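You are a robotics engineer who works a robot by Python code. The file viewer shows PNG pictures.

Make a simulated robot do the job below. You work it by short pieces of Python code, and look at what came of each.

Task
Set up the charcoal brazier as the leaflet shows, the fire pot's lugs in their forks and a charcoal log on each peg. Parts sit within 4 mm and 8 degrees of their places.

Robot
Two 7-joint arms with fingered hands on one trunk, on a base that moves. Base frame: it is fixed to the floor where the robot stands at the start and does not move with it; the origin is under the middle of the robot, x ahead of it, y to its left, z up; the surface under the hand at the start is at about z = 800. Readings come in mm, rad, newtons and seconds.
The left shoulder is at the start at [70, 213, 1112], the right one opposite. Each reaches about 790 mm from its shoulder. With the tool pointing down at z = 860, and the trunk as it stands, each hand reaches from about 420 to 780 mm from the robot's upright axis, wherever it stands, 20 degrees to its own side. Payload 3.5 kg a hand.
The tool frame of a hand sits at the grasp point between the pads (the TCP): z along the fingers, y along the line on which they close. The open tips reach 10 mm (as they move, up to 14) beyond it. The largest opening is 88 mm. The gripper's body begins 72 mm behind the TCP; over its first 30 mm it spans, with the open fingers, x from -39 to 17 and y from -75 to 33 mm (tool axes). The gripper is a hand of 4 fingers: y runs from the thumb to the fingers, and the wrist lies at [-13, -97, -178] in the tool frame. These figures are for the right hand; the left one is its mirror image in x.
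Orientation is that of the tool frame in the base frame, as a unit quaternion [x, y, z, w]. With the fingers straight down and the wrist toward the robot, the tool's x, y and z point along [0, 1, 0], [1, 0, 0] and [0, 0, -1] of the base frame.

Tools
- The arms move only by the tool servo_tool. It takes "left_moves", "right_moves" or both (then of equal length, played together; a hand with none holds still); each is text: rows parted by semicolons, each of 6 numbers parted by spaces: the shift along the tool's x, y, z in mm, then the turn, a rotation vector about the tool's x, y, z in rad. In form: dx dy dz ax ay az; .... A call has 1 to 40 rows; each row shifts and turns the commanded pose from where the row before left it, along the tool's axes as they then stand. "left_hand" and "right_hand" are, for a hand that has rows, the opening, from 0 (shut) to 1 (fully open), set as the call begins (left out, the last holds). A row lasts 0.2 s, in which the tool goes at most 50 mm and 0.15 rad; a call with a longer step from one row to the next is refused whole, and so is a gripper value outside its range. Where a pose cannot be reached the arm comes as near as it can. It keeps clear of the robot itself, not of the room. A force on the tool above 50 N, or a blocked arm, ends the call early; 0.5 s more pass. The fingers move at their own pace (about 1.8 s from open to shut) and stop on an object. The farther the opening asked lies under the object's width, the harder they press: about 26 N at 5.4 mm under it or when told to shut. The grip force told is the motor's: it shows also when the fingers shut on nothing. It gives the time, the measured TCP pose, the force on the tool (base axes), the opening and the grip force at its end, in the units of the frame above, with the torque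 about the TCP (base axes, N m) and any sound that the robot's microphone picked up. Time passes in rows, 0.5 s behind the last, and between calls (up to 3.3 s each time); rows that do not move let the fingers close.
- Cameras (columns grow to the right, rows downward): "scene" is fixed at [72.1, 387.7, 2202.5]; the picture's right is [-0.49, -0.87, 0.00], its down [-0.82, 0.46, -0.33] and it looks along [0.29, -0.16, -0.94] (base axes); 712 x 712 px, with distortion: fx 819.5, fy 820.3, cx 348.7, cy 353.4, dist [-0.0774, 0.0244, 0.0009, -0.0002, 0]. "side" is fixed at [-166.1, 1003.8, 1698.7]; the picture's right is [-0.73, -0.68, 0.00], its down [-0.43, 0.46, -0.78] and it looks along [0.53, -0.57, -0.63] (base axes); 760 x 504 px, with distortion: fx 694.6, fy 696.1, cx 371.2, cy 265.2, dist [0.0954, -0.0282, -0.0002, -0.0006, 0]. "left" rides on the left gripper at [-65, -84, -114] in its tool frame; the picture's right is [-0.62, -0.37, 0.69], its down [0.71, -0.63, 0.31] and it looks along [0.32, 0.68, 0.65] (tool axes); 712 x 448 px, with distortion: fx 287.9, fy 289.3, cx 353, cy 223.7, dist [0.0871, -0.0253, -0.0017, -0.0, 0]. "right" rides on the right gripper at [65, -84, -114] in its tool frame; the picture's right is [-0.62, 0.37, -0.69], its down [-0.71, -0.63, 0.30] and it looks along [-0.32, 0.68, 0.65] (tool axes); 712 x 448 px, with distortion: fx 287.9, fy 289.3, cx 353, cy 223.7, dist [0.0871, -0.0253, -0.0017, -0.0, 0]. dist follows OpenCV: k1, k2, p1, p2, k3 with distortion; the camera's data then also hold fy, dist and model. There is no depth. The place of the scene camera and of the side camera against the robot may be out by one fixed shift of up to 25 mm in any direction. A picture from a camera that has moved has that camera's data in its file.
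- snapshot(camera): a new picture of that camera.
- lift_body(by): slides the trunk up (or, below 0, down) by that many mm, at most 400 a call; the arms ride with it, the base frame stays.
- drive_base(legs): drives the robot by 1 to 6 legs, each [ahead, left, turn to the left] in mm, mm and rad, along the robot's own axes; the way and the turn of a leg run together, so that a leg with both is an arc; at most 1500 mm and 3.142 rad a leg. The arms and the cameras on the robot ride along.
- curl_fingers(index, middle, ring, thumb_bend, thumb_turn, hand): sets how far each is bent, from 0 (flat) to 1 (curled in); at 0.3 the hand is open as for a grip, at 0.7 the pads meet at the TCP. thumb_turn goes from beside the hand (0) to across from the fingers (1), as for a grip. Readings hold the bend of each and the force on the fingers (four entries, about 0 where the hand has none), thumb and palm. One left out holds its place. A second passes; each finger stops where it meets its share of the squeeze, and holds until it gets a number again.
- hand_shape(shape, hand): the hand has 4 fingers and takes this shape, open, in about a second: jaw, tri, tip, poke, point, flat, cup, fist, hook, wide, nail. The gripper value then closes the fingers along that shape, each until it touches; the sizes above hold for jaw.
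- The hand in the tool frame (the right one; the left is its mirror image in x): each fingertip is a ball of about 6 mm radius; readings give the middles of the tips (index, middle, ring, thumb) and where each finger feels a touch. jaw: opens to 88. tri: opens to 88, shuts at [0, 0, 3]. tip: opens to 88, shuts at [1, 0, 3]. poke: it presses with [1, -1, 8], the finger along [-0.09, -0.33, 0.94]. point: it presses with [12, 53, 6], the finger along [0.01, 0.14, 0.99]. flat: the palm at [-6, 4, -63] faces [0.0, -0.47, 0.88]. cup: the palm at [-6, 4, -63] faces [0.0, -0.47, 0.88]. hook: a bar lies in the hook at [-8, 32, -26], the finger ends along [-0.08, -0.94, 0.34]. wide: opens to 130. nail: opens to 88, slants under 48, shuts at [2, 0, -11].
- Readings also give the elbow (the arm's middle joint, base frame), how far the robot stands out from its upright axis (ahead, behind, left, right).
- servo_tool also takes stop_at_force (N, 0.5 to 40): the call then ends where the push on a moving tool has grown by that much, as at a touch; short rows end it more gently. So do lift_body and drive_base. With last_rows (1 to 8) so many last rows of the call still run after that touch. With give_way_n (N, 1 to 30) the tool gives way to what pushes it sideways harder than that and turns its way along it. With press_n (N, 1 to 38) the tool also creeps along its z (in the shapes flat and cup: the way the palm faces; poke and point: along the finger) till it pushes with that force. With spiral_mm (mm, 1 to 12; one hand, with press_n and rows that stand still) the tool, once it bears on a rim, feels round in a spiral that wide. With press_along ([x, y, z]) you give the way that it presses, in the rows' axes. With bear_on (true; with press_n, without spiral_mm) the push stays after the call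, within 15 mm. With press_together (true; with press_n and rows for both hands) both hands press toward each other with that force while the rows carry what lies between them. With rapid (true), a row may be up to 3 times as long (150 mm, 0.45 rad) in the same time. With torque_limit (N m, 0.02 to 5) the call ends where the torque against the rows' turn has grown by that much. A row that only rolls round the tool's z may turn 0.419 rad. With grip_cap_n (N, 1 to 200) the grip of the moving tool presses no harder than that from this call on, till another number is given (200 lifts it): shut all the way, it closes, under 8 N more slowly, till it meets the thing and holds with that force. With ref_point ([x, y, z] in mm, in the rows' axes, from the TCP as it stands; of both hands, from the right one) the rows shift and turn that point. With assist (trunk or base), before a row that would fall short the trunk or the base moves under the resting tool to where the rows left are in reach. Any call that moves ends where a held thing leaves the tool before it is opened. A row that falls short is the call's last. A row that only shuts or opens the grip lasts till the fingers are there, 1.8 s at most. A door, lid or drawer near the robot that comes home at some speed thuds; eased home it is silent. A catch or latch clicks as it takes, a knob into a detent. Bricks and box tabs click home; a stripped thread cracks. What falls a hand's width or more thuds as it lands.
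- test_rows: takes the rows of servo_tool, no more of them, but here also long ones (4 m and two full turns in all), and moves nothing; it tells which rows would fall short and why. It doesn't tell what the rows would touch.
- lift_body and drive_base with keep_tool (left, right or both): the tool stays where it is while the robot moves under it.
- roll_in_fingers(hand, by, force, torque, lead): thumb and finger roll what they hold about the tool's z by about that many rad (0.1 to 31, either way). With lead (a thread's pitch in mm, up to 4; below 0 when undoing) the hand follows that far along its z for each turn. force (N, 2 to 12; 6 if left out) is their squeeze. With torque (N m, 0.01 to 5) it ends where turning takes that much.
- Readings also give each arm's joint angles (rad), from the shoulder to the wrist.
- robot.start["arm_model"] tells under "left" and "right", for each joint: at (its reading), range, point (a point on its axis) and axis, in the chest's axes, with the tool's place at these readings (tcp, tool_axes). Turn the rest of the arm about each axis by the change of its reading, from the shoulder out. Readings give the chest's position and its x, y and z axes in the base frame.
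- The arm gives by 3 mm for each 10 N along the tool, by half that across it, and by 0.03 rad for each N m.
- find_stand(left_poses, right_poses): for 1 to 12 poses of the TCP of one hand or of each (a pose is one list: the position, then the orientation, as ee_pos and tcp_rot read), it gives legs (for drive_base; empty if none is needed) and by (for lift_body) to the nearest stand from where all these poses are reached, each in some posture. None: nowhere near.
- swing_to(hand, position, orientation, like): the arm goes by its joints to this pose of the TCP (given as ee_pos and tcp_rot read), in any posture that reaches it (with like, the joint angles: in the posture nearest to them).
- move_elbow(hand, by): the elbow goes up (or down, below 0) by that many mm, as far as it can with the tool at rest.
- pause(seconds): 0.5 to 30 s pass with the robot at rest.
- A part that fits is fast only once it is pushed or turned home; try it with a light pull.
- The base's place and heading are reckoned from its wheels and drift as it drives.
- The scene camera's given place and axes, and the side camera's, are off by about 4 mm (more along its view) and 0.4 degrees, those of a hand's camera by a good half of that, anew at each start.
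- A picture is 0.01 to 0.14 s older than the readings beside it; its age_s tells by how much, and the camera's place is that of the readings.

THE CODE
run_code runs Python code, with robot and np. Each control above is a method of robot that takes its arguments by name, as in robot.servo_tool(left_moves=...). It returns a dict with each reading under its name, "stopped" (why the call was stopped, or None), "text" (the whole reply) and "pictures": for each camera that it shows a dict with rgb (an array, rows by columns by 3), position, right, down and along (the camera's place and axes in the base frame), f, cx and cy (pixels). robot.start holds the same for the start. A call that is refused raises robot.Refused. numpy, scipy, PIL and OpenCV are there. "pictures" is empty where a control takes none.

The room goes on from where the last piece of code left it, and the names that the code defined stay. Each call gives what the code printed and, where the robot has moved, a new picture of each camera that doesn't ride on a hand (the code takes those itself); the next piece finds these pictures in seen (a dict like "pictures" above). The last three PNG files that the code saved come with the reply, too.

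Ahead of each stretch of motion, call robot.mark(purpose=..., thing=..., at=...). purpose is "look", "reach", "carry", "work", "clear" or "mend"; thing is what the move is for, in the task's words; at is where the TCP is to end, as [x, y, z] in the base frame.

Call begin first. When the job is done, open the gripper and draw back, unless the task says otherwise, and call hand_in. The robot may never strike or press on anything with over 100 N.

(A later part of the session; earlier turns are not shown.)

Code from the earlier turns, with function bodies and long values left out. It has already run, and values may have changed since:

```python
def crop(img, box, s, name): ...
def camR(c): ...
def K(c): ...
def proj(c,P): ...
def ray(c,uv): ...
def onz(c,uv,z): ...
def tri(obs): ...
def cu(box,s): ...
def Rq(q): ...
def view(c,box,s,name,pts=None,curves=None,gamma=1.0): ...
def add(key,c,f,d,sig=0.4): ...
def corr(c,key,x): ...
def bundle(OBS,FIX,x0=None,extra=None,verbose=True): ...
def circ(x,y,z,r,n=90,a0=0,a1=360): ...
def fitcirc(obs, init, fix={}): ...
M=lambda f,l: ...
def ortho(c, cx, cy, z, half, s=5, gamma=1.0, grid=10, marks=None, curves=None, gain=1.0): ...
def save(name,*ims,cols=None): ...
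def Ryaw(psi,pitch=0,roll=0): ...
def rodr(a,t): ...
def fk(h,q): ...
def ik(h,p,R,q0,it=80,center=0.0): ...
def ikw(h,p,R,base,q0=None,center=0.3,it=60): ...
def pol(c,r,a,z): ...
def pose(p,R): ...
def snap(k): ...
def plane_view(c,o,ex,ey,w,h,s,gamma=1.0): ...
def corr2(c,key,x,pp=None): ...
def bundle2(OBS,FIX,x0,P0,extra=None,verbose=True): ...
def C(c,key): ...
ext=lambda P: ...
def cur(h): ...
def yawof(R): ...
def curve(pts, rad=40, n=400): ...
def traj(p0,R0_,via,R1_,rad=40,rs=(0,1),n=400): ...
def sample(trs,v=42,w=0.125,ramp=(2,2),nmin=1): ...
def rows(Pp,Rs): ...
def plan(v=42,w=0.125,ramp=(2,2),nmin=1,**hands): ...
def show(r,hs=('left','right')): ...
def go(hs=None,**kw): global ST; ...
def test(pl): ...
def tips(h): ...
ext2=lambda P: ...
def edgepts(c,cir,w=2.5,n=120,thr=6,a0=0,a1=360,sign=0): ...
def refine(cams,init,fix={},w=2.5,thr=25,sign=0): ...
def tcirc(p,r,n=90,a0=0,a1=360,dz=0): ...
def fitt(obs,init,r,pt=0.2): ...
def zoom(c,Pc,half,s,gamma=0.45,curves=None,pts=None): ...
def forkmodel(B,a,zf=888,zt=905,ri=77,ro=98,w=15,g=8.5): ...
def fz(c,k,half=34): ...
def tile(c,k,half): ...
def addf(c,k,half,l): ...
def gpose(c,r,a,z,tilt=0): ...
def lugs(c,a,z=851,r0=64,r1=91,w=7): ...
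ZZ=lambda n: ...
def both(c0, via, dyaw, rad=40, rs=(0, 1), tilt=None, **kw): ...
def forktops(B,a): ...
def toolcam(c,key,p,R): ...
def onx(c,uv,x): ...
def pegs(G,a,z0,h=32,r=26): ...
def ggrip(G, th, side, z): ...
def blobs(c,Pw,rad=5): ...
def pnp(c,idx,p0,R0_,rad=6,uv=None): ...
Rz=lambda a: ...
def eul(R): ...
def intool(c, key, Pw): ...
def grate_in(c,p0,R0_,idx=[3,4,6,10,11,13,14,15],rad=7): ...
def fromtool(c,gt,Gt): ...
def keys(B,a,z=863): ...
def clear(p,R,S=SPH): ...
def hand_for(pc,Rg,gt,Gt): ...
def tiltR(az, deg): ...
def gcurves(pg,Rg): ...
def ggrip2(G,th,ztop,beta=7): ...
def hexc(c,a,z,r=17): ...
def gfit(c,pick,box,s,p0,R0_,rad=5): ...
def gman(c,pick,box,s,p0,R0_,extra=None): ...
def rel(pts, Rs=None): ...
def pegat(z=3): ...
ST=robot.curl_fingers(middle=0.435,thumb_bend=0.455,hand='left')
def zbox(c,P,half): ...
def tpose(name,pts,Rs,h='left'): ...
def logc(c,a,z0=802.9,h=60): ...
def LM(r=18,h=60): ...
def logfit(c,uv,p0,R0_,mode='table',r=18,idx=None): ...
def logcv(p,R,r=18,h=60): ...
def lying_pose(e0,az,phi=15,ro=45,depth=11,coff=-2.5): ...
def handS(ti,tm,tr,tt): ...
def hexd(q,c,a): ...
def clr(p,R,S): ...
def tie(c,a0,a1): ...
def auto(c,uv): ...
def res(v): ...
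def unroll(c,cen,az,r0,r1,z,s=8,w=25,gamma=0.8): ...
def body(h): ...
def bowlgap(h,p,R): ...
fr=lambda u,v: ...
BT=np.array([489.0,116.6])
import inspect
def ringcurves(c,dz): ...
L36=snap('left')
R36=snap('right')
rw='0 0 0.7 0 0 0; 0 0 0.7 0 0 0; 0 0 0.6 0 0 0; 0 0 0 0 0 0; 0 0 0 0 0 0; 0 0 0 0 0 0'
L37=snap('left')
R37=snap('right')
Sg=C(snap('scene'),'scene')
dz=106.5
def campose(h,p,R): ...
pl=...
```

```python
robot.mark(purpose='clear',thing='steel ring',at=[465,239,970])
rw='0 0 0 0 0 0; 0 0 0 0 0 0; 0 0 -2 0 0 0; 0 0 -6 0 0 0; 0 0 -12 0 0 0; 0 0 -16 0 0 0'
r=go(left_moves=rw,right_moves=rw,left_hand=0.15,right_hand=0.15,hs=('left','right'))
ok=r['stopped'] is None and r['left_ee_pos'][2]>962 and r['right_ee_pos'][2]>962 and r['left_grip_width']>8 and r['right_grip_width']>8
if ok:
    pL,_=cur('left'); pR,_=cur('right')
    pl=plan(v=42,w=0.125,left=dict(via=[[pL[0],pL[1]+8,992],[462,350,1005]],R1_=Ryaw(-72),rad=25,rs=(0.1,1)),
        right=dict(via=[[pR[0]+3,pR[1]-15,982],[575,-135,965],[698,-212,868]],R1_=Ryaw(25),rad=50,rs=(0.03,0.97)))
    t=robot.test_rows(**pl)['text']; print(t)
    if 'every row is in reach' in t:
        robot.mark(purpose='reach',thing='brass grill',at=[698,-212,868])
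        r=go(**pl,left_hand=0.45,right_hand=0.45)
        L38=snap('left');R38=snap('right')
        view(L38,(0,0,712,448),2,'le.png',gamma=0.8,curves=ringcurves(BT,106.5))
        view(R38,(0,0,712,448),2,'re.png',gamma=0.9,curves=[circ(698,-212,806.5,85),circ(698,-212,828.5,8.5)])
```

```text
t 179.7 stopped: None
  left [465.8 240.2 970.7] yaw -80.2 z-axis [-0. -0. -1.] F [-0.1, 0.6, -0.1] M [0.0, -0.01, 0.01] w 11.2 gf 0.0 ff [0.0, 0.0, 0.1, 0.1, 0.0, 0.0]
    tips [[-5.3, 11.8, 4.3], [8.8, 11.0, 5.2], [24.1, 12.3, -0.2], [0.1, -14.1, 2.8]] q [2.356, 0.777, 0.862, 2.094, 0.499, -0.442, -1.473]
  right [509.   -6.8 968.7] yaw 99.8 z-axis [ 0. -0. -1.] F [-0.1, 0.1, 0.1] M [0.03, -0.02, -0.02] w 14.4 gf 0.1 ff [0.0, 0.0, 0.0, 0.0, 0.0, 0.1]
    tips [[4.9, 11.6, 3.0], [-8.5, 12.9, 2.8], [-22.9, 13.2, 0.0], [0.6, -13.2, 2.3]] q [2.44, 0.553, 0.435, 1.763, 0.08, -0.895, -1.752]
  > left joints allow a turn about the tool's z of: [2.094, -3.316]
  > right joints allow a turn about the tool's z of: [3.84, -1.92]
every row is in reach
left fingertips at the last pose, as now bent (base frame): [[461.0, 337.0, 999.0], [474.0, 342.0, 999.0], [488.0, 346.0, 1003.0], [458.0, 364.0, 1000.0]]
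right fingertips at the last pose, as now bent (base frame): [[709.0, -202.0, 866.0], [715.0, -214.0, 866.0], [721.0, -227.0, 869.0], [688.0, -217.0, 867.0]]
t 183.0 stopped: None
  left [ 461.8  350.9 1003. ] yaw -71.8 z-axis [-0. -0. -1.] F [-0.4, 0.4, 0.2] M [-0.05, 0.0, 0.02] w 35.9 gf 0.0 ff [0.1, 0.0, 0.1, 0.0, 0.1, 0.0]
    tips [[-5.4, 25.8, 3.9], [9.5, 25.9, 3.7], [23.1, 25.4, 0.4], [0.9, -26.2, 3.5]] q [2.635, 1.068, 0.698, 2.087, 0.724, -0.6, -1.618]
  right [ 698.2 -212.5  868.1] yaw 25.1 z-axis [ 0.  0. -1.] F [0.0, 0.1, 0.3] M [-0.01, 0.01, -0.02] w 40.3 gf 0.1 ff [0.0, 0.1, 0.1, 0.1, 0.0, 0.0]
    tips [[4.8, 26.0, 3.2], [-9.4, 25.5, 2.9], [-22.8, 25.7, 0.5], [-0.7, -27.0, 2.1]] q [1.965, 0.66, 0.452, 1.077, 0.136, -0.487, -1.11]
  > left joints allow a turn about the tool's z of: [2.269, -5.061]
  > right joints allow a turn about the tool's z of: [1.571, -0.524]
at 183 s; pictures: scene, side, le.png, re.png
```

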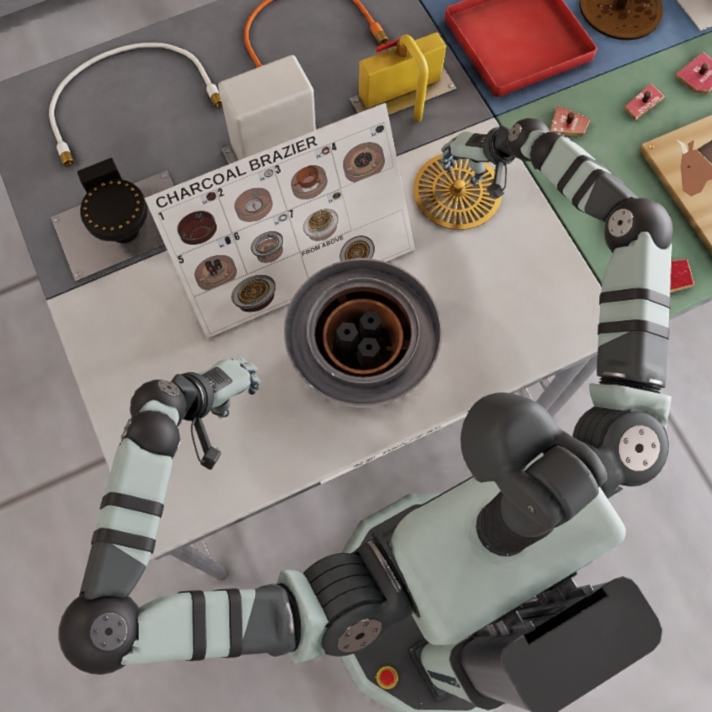

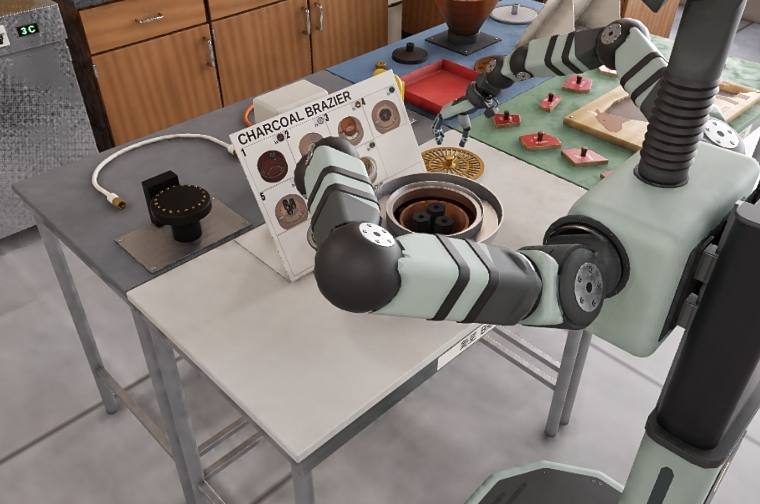

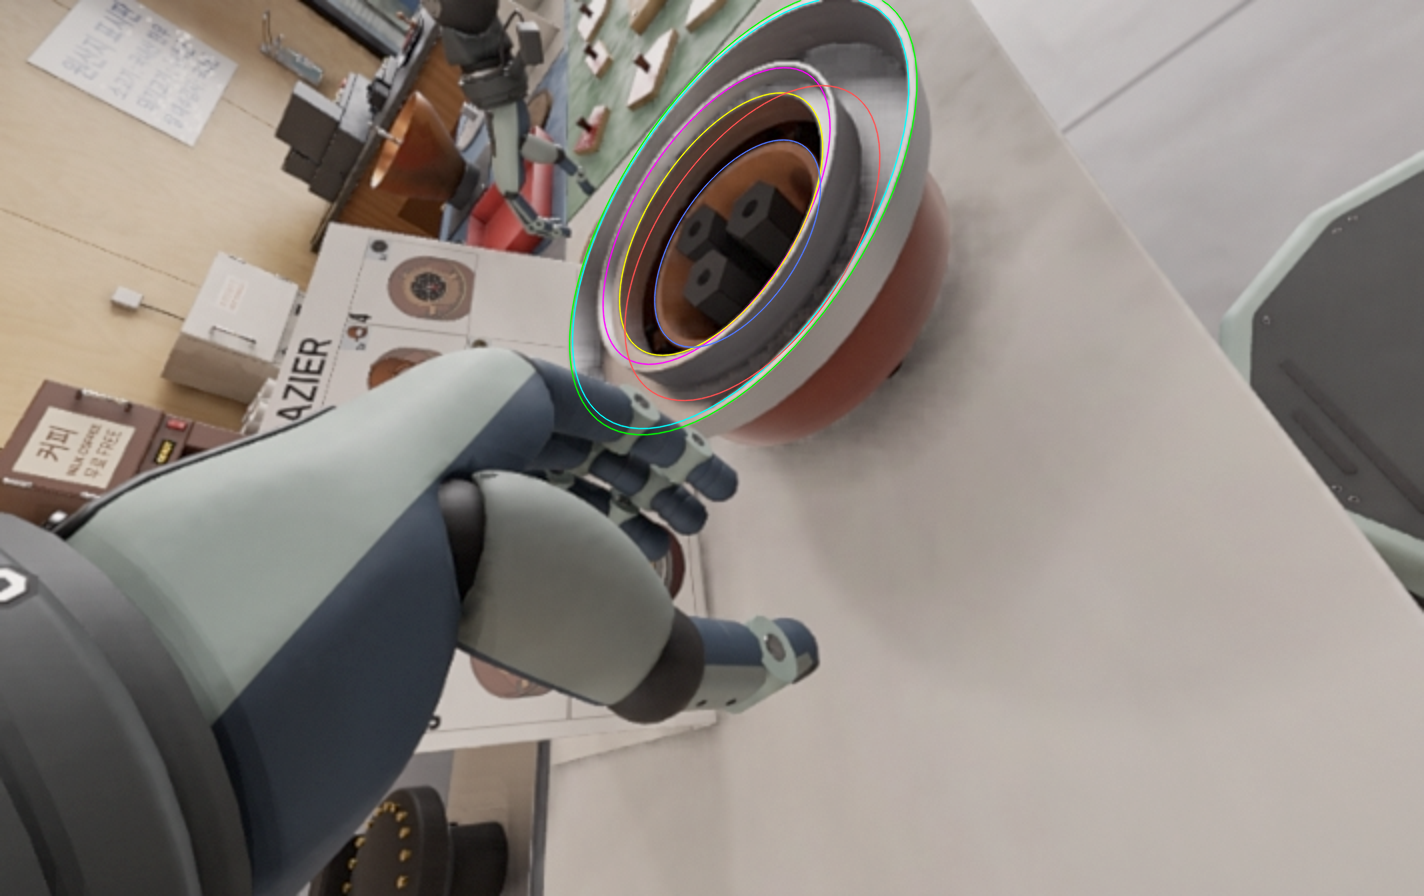

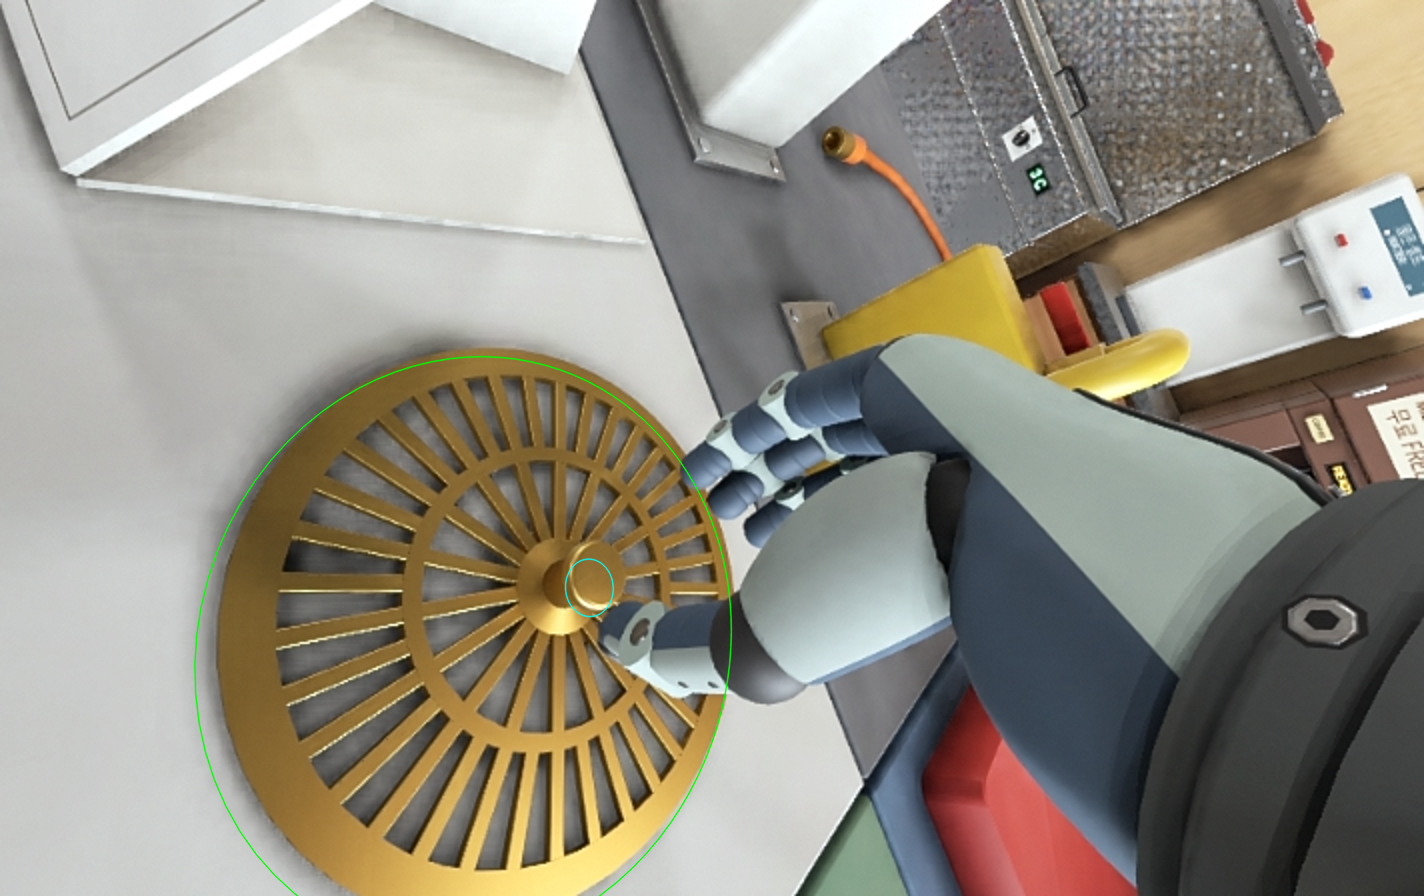

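```python
Sg=C(snap('scene'),'scene');Sh=C(snap('side'),'side')
view(R38,(240,250,340,335),10,'re.png',gamma=0.9)
a=zoom(Sg,[698,-212,810],50,9,gamma=1.0,curves=[circ(698,-212,806.5,85),circ(698,-212,828.5,8.5)])
b=zoom(Sh,[698,-212,810],50,9,gamma=1.0,curves=[circ(698,-212,806.5,85),circ(698,-212,828.5,8.5)])
save('se.png',a,b)
```

```text
at 183 s; pictures: re.png, z.png, se.png
```

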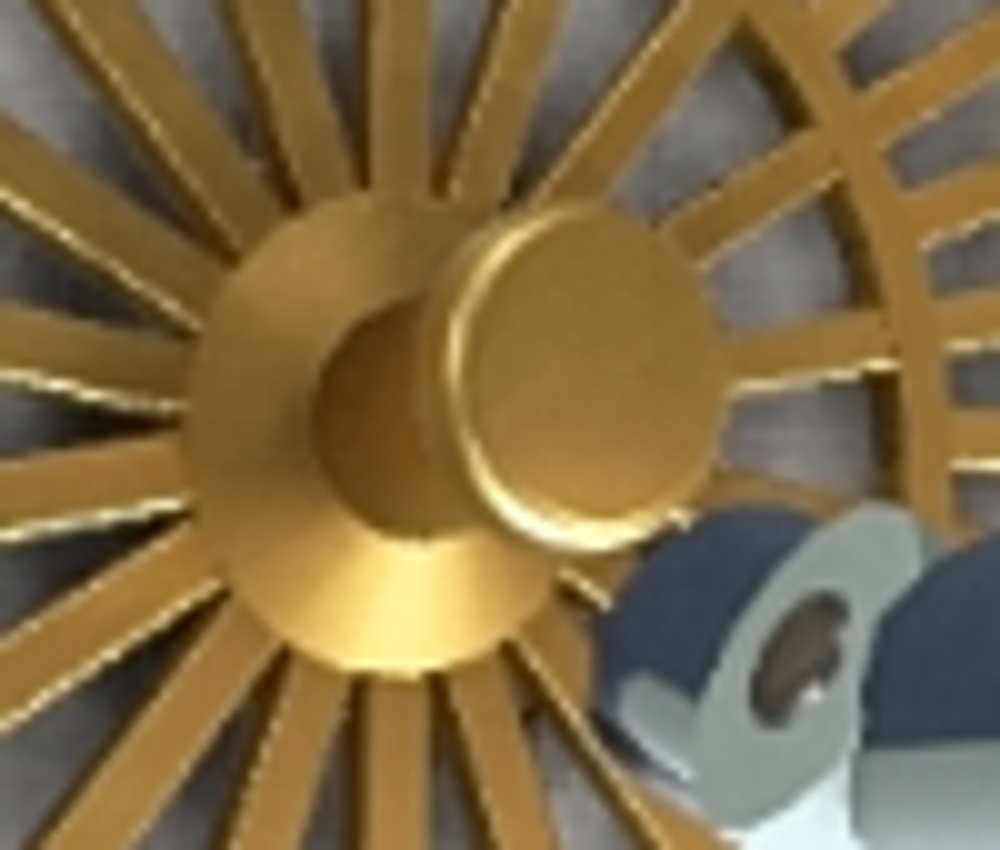

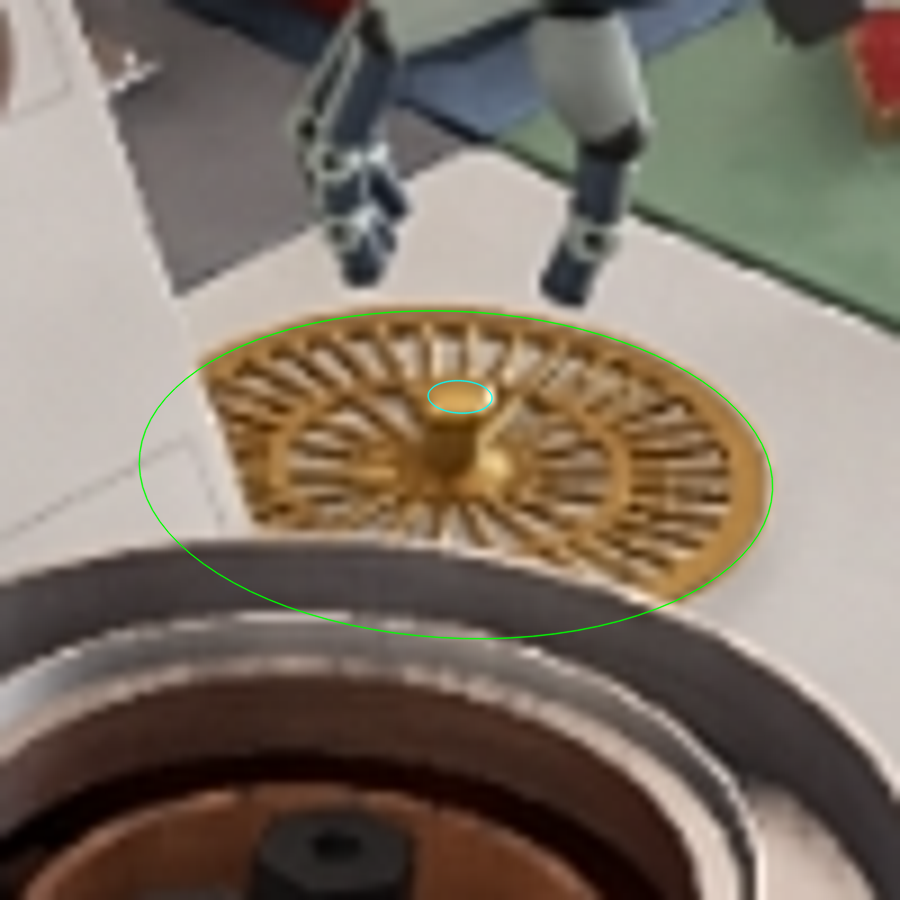

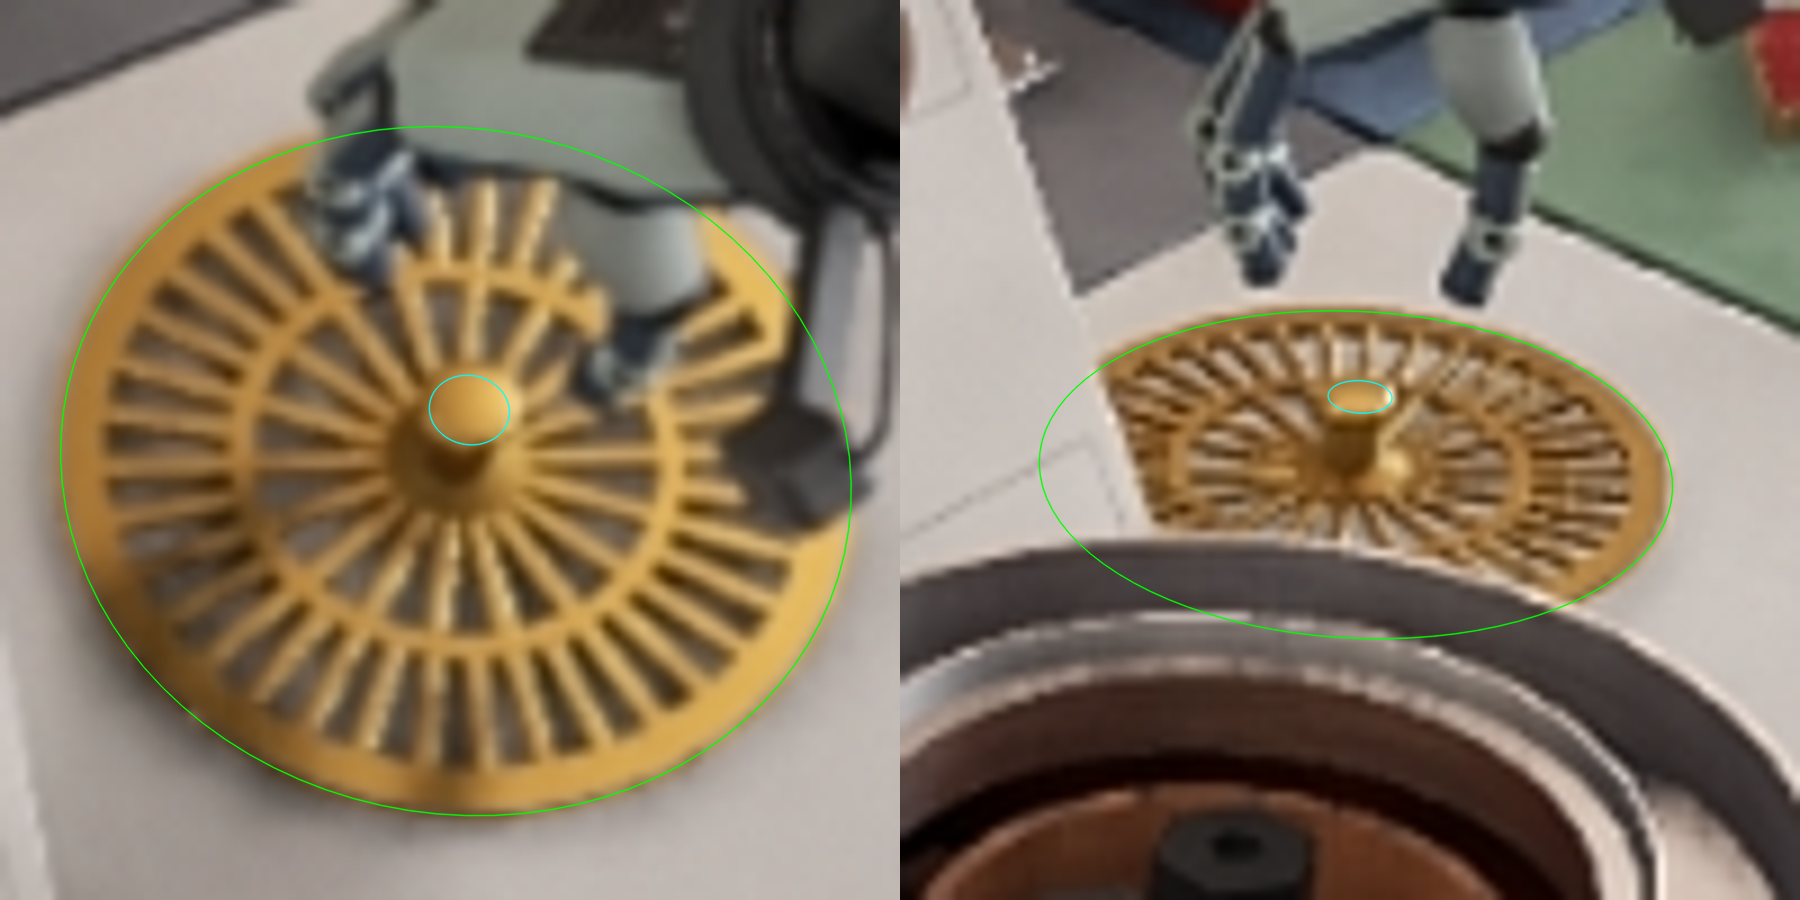

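```python
f=lambda L:[(240+x/10-0.5,250+y/10-0.5) for x,y in L]
hub=f([(185,430),(220,290),(290,210),(370,190),(230,590),(300,655),(400,678),(500,640),(560,575)])
stem=f([(312,420),(340,335),(400,298),(340,500),(420,540)])
headtop=f([(570,205),(660,235),(715,310),(728,400),(700,490),(590,545),(520,525),(470,460),(452,370),(470,280),(510,230)])
headbot=f([(422,380),(440,290),(435,450),(480,515)])
print('outer hand only z fixed',refine([(R38,0,360)],[699.5,-211.5,806.5,84],fix={2:806.5}))
print('outer scene z fixed',refine([(Sg,60,260)],[699.5,-211.5,806.5,84],fix={2:806.5}))
o=refine([(R38,0,360)],[699.5,-211.5,806.5,84],fix={2:806.5})
o=o[0] if isinstance(o,tuple) else o
for nm,p,z0,r0 in (('hub',hub,808,15),('stem',stem,812,7),('headtop',headtop,829,10),('headbot',headbot,824,10)):
    print(nm,fitcirc([(R38,np.array(p))],[o[0],o[1],z0,r0],{0:o[0],1:o[1]}))
    print(nm,'free xy',fitcirc([(R38,np.array(p))],[o[0],o[1],z0,r0],{2:z0}))
```

```text
outer hand only z fixed (array([ 701.79, -210.13,  806.5 ,   84.77]), np.float64(0.89), [45])
outer scene z fixed (array([ 699.21, -211.14,  806.5 ,   85.69]), np.float64(0.65), [102])
hub (array([ 701.79, -210.13,  807.38,   15.45]), np.float64(0.8295007389309818))
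hub free xy (array([ 701.74, -209.53,  808.  ,   15.71]), np.float64(0.3388156564736001))
stem (array([ 701.79, -210.13,  811.1 ,    8.42]), np.float64(0.9059622610269038))
stem free xy (array([ 700.68, -209.11,  812.  ,    7.74]), np.float64(0.010251334429979721))
headtop (array([ 701.79, -210.13,  829.69,   10.29]), np.float64(0.3656300694823734))
headtop free xy (array([ 702.33, -209.95,  829.  ,   10.33]), np.float64(0.1913974314791515))
headbot (array([ 701.79, -210.13,  828.1 ,   11.06]), np.float64(0.3043114108231538))
headbot free xy (array([ 703.93, -210.15,  824.  ,   10.62]), np.float64(0.05230764291115899))
at 183 s; pictures: none, as the robot has not moved
```

```python
p,R=cur('right')
tips=np.array([[5,25.8,3.2],[-9,25.8,3],[-23,25.7,0.3],[-0.3,-26.6,2.5]])
def sph(c,P,r):
    d=P-c['position']; d/=np.linalg.norm(d); a=np.cross(d,[0,0,1.]); a/=np.linalg.norm(a); b=np.cross(d,a)
    t=np.linspace(0,2*np.pi,40)
    return P+r*(np.outer(np.cos(t),a)+np.outer(np.sin(t),b))
print(R38['position'], p+R@np.array([65,-84,-114.]), R.T@(R38['position']-p))
W=[p+R@t for t in tips]
view(R38,(270,200,410,350),7,'re.png',gamma=0.8,curves=[sph(R38,w,6) for w in W])
a=zoom(Sg,[698,-212,850],32,14,gamma=0.8,curves=[sph(Sg,w,6) for w in W]+[circ(699.2,-211.1,829.5,10.3)])
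b=zoom(Sh,[698,-212,850],32,14,gamma=0.8,curves=[sph(Sh,w,6) for w in W]+[circ(699.2,-211.1,829.5,10.3)])
save('se.png',a,b)
```

```text
[ 596.2 -187.2  981.5] [ 594.33 -189.59  981.96] [  66.37  -81.29 -113.53]
at 183 s; pictures: re.png, z.png, se.png
```

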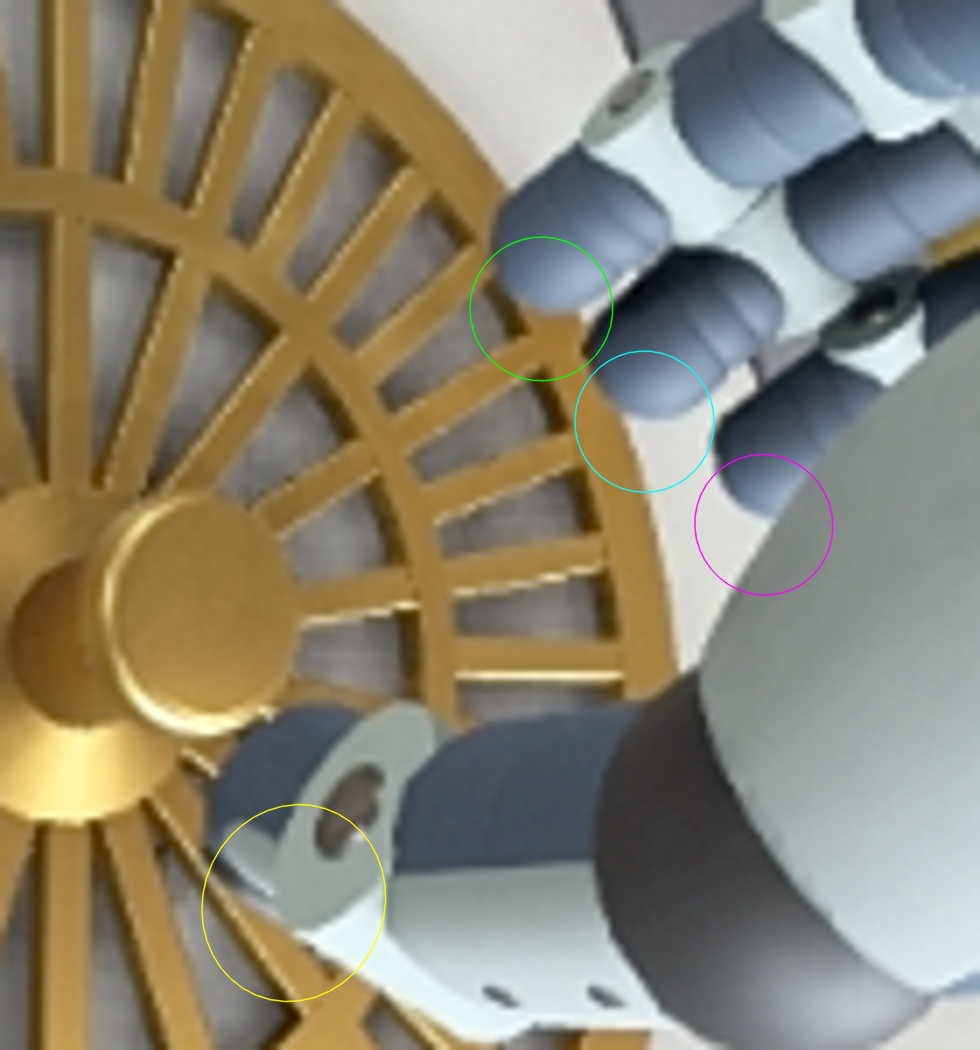

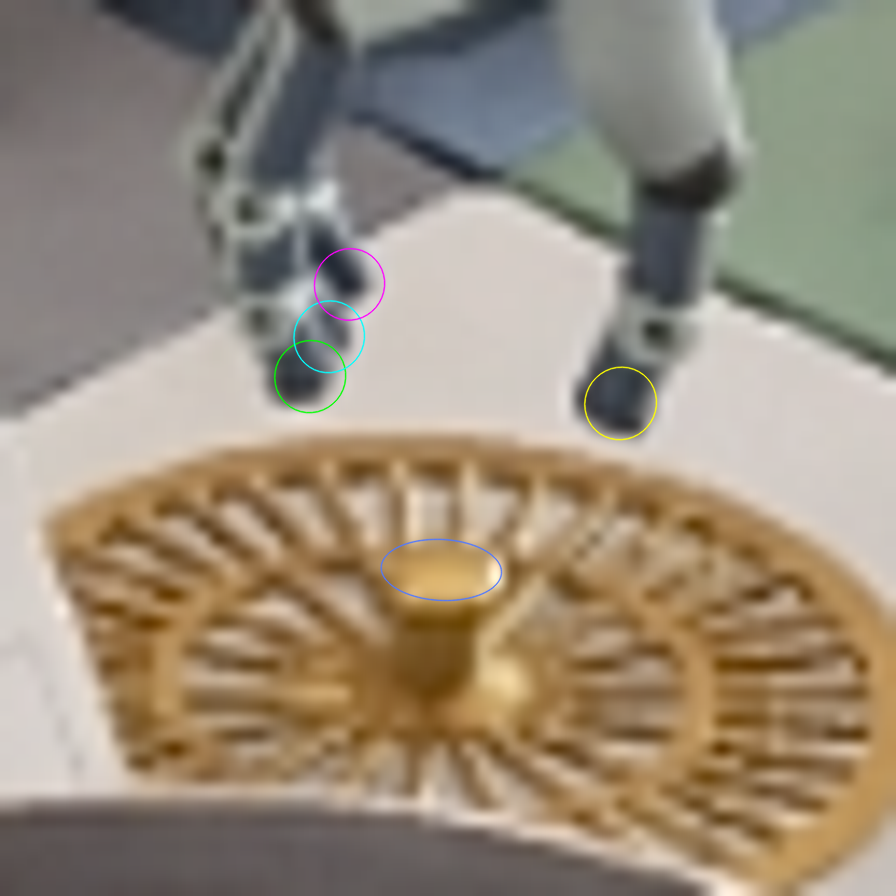

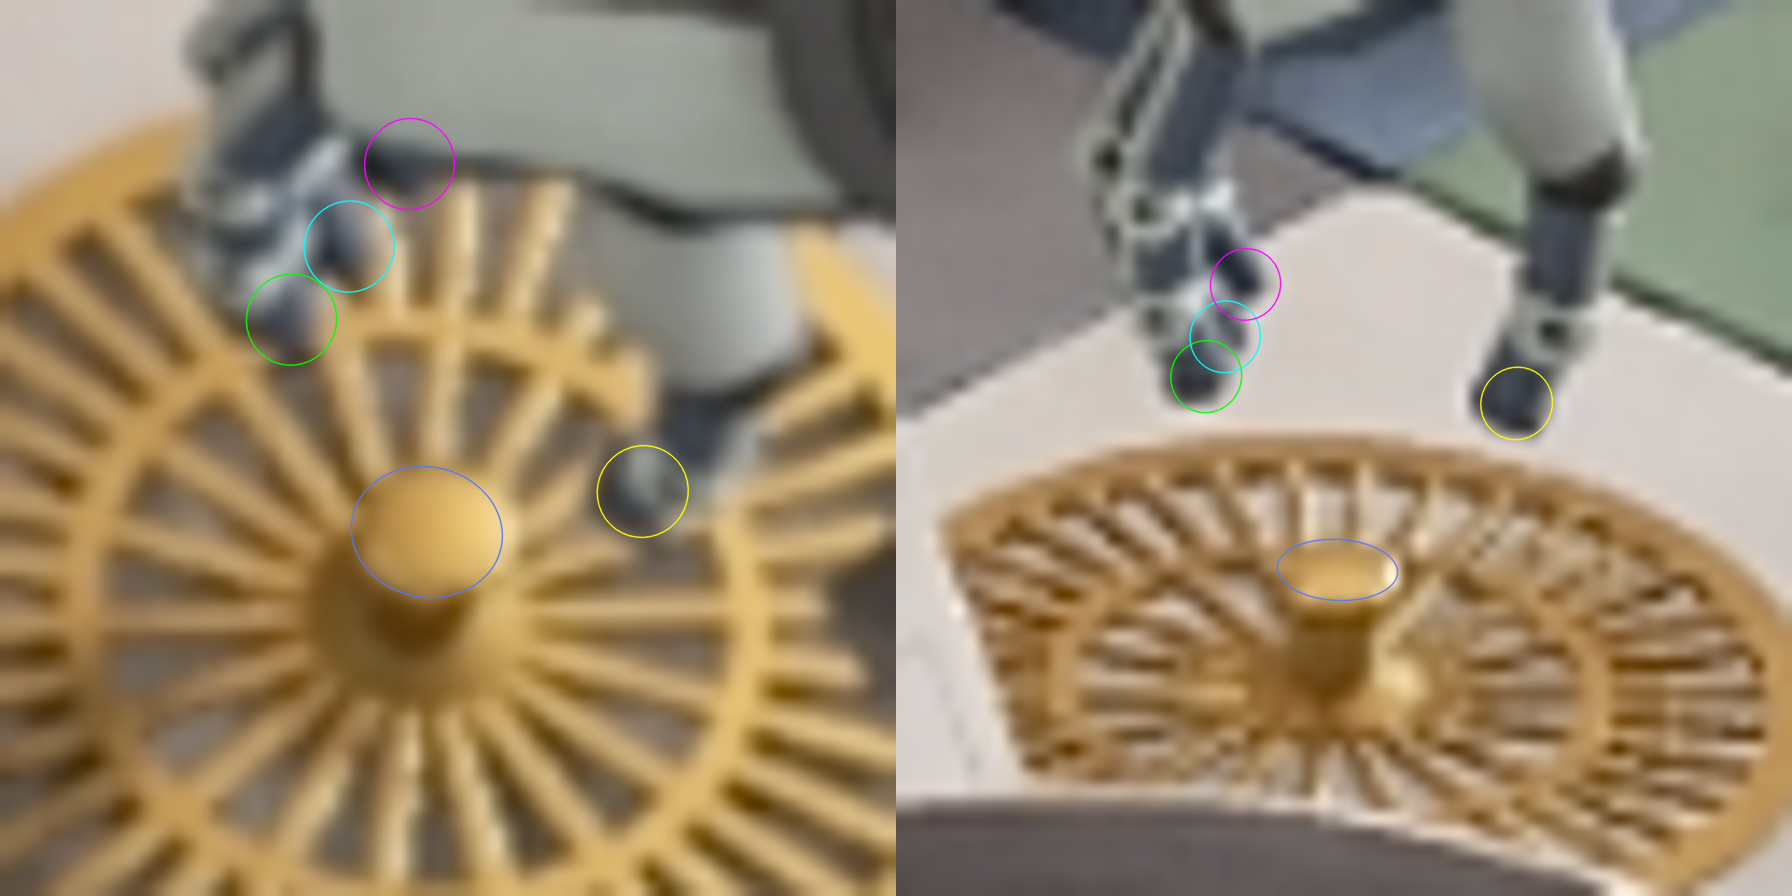

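```python
robot.mark(purpose='reach',thing='brass grill',at=[697.6,-211.1,821])
rw='0.2 0 6 0 0 0; 0.5 0 14 0 0 0; 0.5 0 14 0 0 0; 0.3 0 9 0 0 0; 0 0 4 0 0 0'
t=robot.test_rows(right_moves=rw)['text']; print(t)
if 'every row is in reach' in t:
    r=go(right_moves=rw,grip_cap_n=10,hs=('right',))
    R39=snap('right');Sg=C(snap('scene'),'scene');Sh=C(snap('side'),'side')
    p,R=cur('right')
    W=[p+R@t for t in tips]
    print(R.T@(R39['position']-p))
    view(R39,(270,200,410,350),7,'re.png',gamma=0.8)
    cv=[circ(699.2,-211.1,829.5,10.3)]
    a=zoom(Sg,[698,-212,820],28,16,gamma=0.8,curves=[sph(Sg,w,6) for w in W]+cv)
    b=zoom(Sh,[698,-212,820],28,16,gamma=0.8,curves=[sph(Sh,w,6) for w in W]+cv)
    save('se.png',a,b)
```

```text
every row is in reach
right fingertips at the last pose, as now bent (base frame): [[721.0, -194.0, 819.0], [727.0, -207.0, 819.0], [733.0, -220.0, 822.0], [675.0, -222.0, 820.0]]
t 184.8 stopped: None
  right [ 699.1 -210.1  821.7] yaw 25.2 z-axis [ 0.  0. -1.] F [-1.1, -0.6, -0.8] M [0.05, 0.02, -0.01] w 40.3 gf 0.0 ff [0.0, 0.0, 0.0, 0.0, 0.1, 0.0]
    tips [[4.8, 26.0, 3.2], [-9.4, 25.5, 2.9], [-22.8, 25.7, 0.5], [-0.7, -27.0, 2.1]] q [1.84, 0.649, 0.471, 1.026, 0.066, -0.443, -1.107]
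  > right joints allow a turn about the tool's z of: [1.571, -0.524]
[  65.87  -83.58 -114.14]
at 185 s; pictures: scene, side, re.png, z.png, se.png
```

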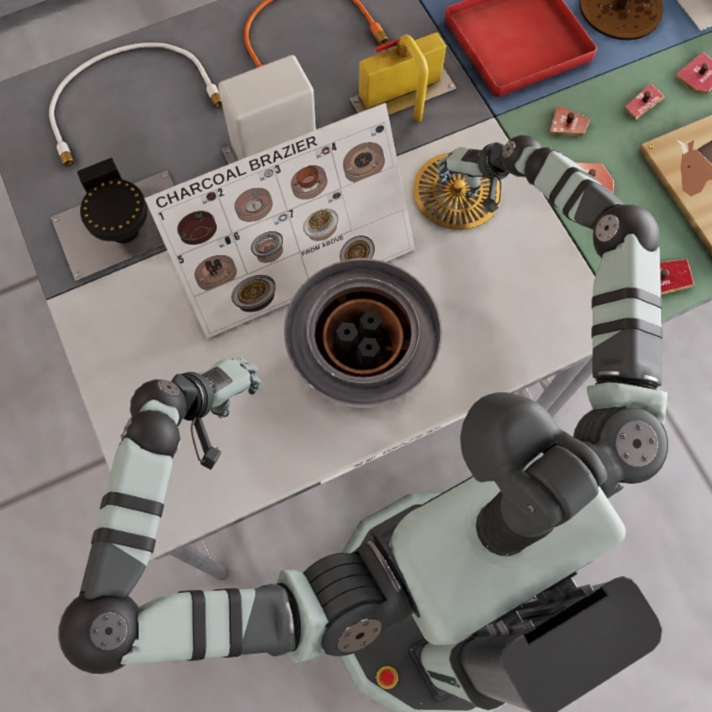

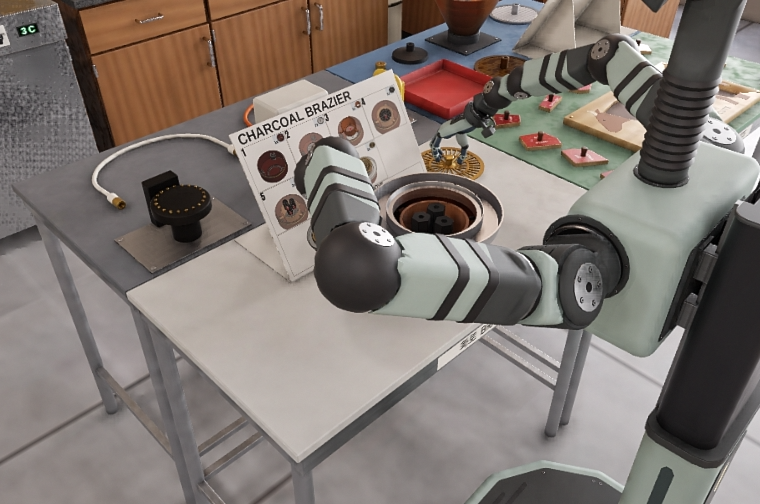

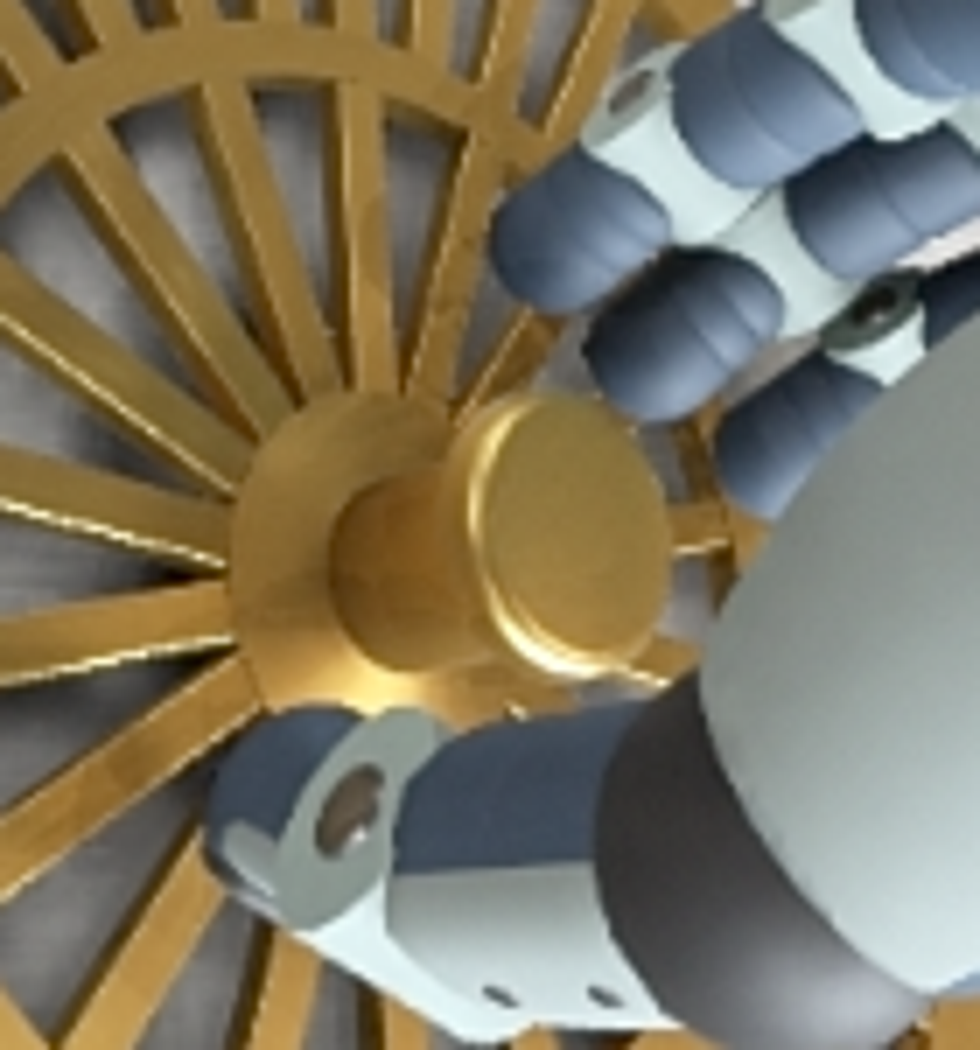

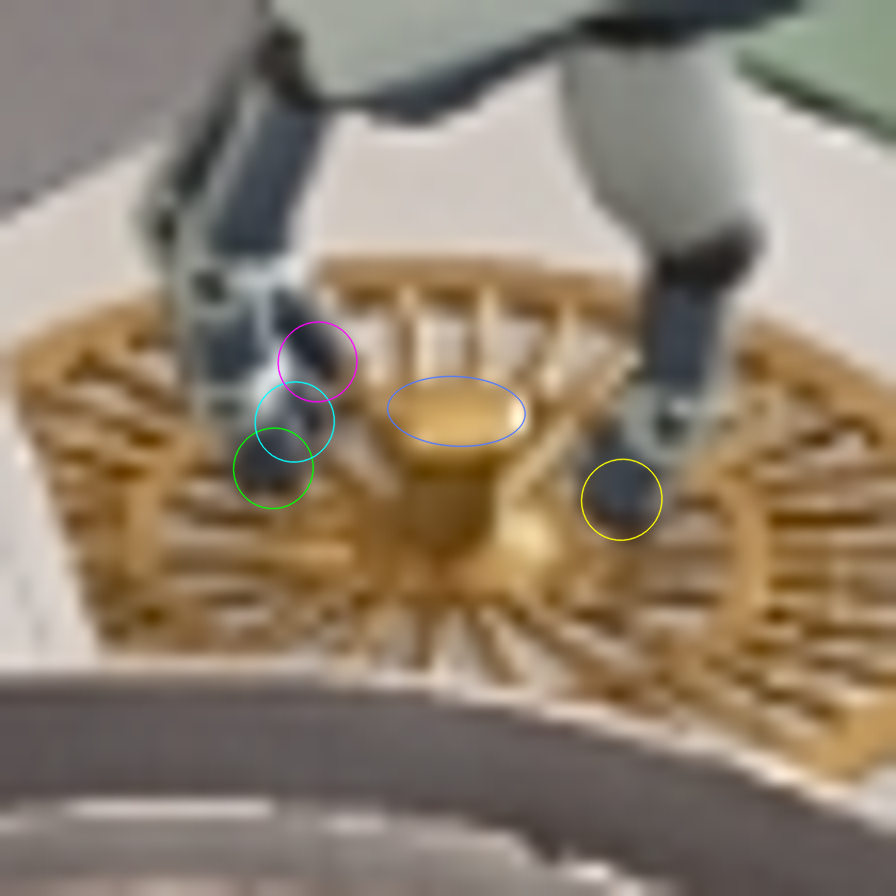

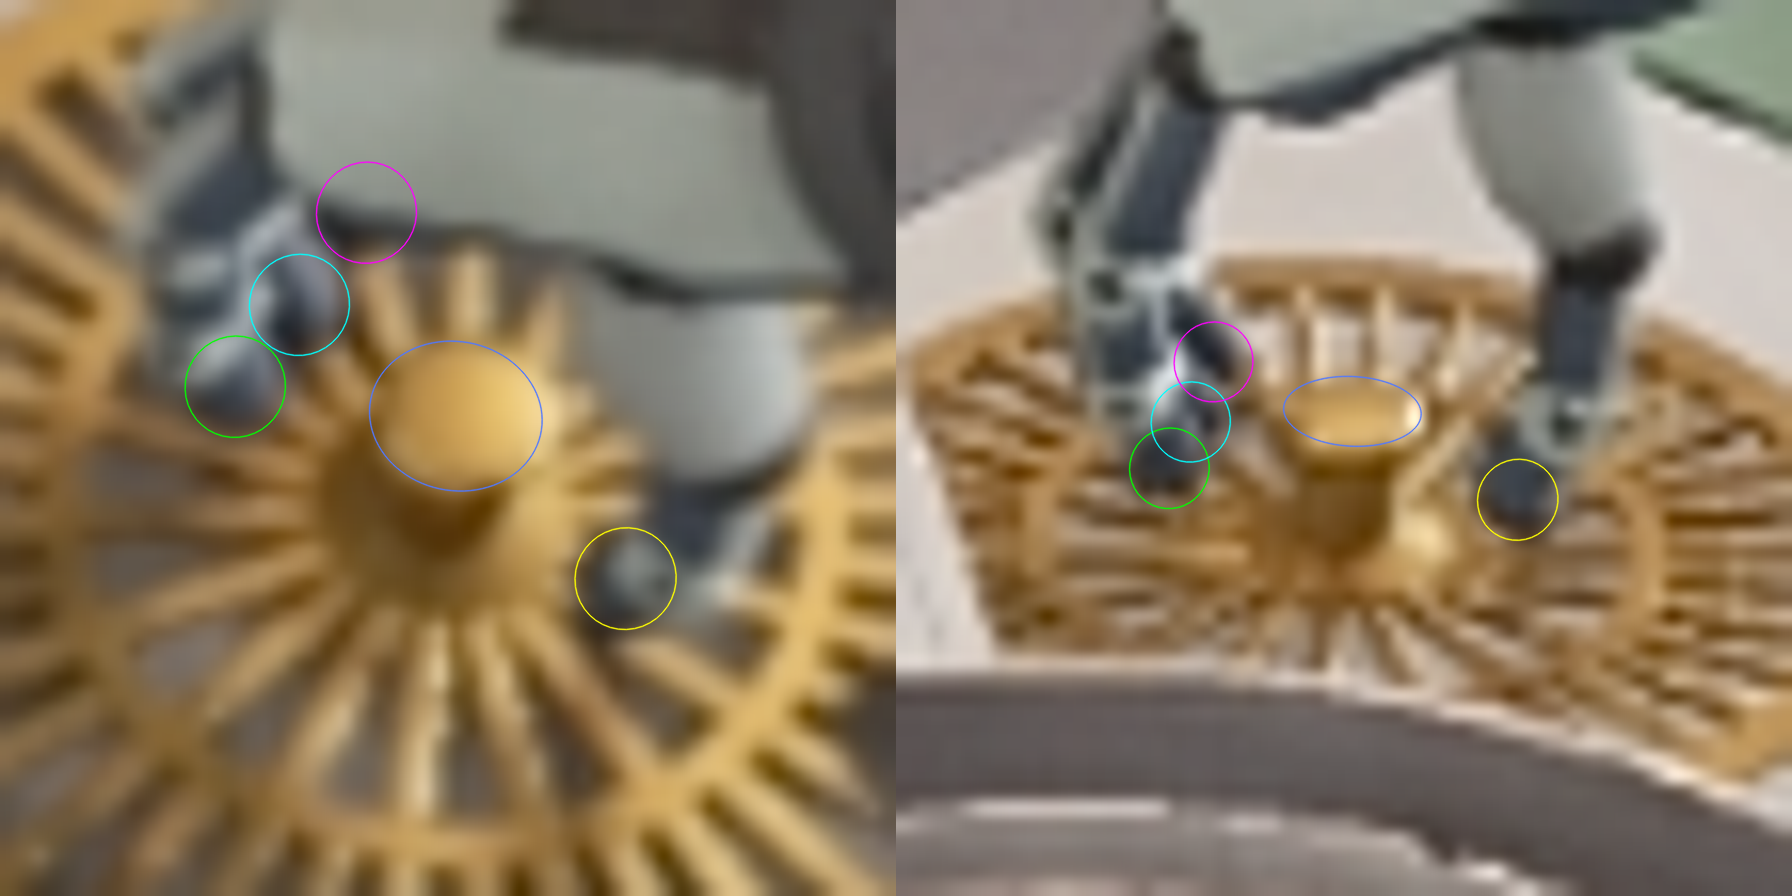

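```python
from scipy.optimize import least_squares
g=lambda L:np.array([(270+x/7-0.5,200+y/7-0.5) for x,y in L])
tuv=g([(560,245),(652,352),(782,452),(297,800)])
p,R=cur('right'); W=np.array([p+R@t for t in tips])
def shifted(c,d):
    c2=dict(c); c2['position']=np.array(c['position'])+d; return c2
al=np.array(R39['along'])
s=least_squares(lambda d:np.r_[(proj(shifted(R39,d),W)-tuv).ravel(),0.5*d@al],np.zeros(3))
print('cam shift (tool)',R.T@s.x,'res',s.fun.round(1))
Rc=shifted(R39,s.x)
hub=g([(228,580),(245,470),(300,410),(370,392),(440,410),(240,660),(265,705)])
stem=g([(330,575),(345,510),(390,480),(350,640),(410,675)])
head=g([(555,392),(630,425),(668,510),(660,610),(620,665),(565,668),(505,625),(475,530),(485,440)])
for cam,nm in ((R39,'raw'),(Rc,'tip-tied')):
    o=refine([(cam,0,360)],[699.5,-211.5,806.5,85],fix={3:85.0})[0] if False else None
    for n2,pts,z0,r0 in (('hub',hub,807.5,15.5),('head',head,829.5,10.3)):
        fz=fitcirc([(cam,pts)],[699,-211,z0,r0],{2:z0})[0]
        fr=fitcirc([(cam,pts)],[699,-211,z0,r0],{3:r0})[0]
        print(nm,n2,'z fixed',(R.T@(fz[:3]-p)).round(1),fz[3].round(1),'| r fixed',(R.T@(fr[:3]-p)).round(1))
print('fixed cams',(R.T@(np.array([699.2,-211.1,829.5])-p)).round(1))
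view(Rc,(130,100,450,448),3,'re.png',curves=[circ(699.2,-211.1,806.5,85),circ(699.2,-211.1,829.5,10.3),circ(699.2,-211.1,807.5,15.5)]+[sph(Rc,w,6) for w in W])
```

```text
cam shift (tool) [-2.81 -2.48  2.56] res [-1.2 -1.1  0.2 -0.2 -1.5  0.3  1.9  0.8  0.4]
raw hub z fixed [-2.3  2.  14.2] 16.1 | r fixed [ 0.4 -1.4  9.1]
raw head z fixed [-1.8  2.1 -7.8] 10.4 | r fixed [-1.4  1.6 -8.5]
tip-tied hub z fixed [-3.8 -2.2 14.2] 15.8 | r fixed [-2.4 -3.8 11.7]
tip-tied head z fixed [-3.  -2.4 -7.8] 10.1 | r fixed [-4.2 -0.9 -5.9]
fixed cams [-0.9 -0.3 -7.8]
at 185 s; pictures: re.png
```

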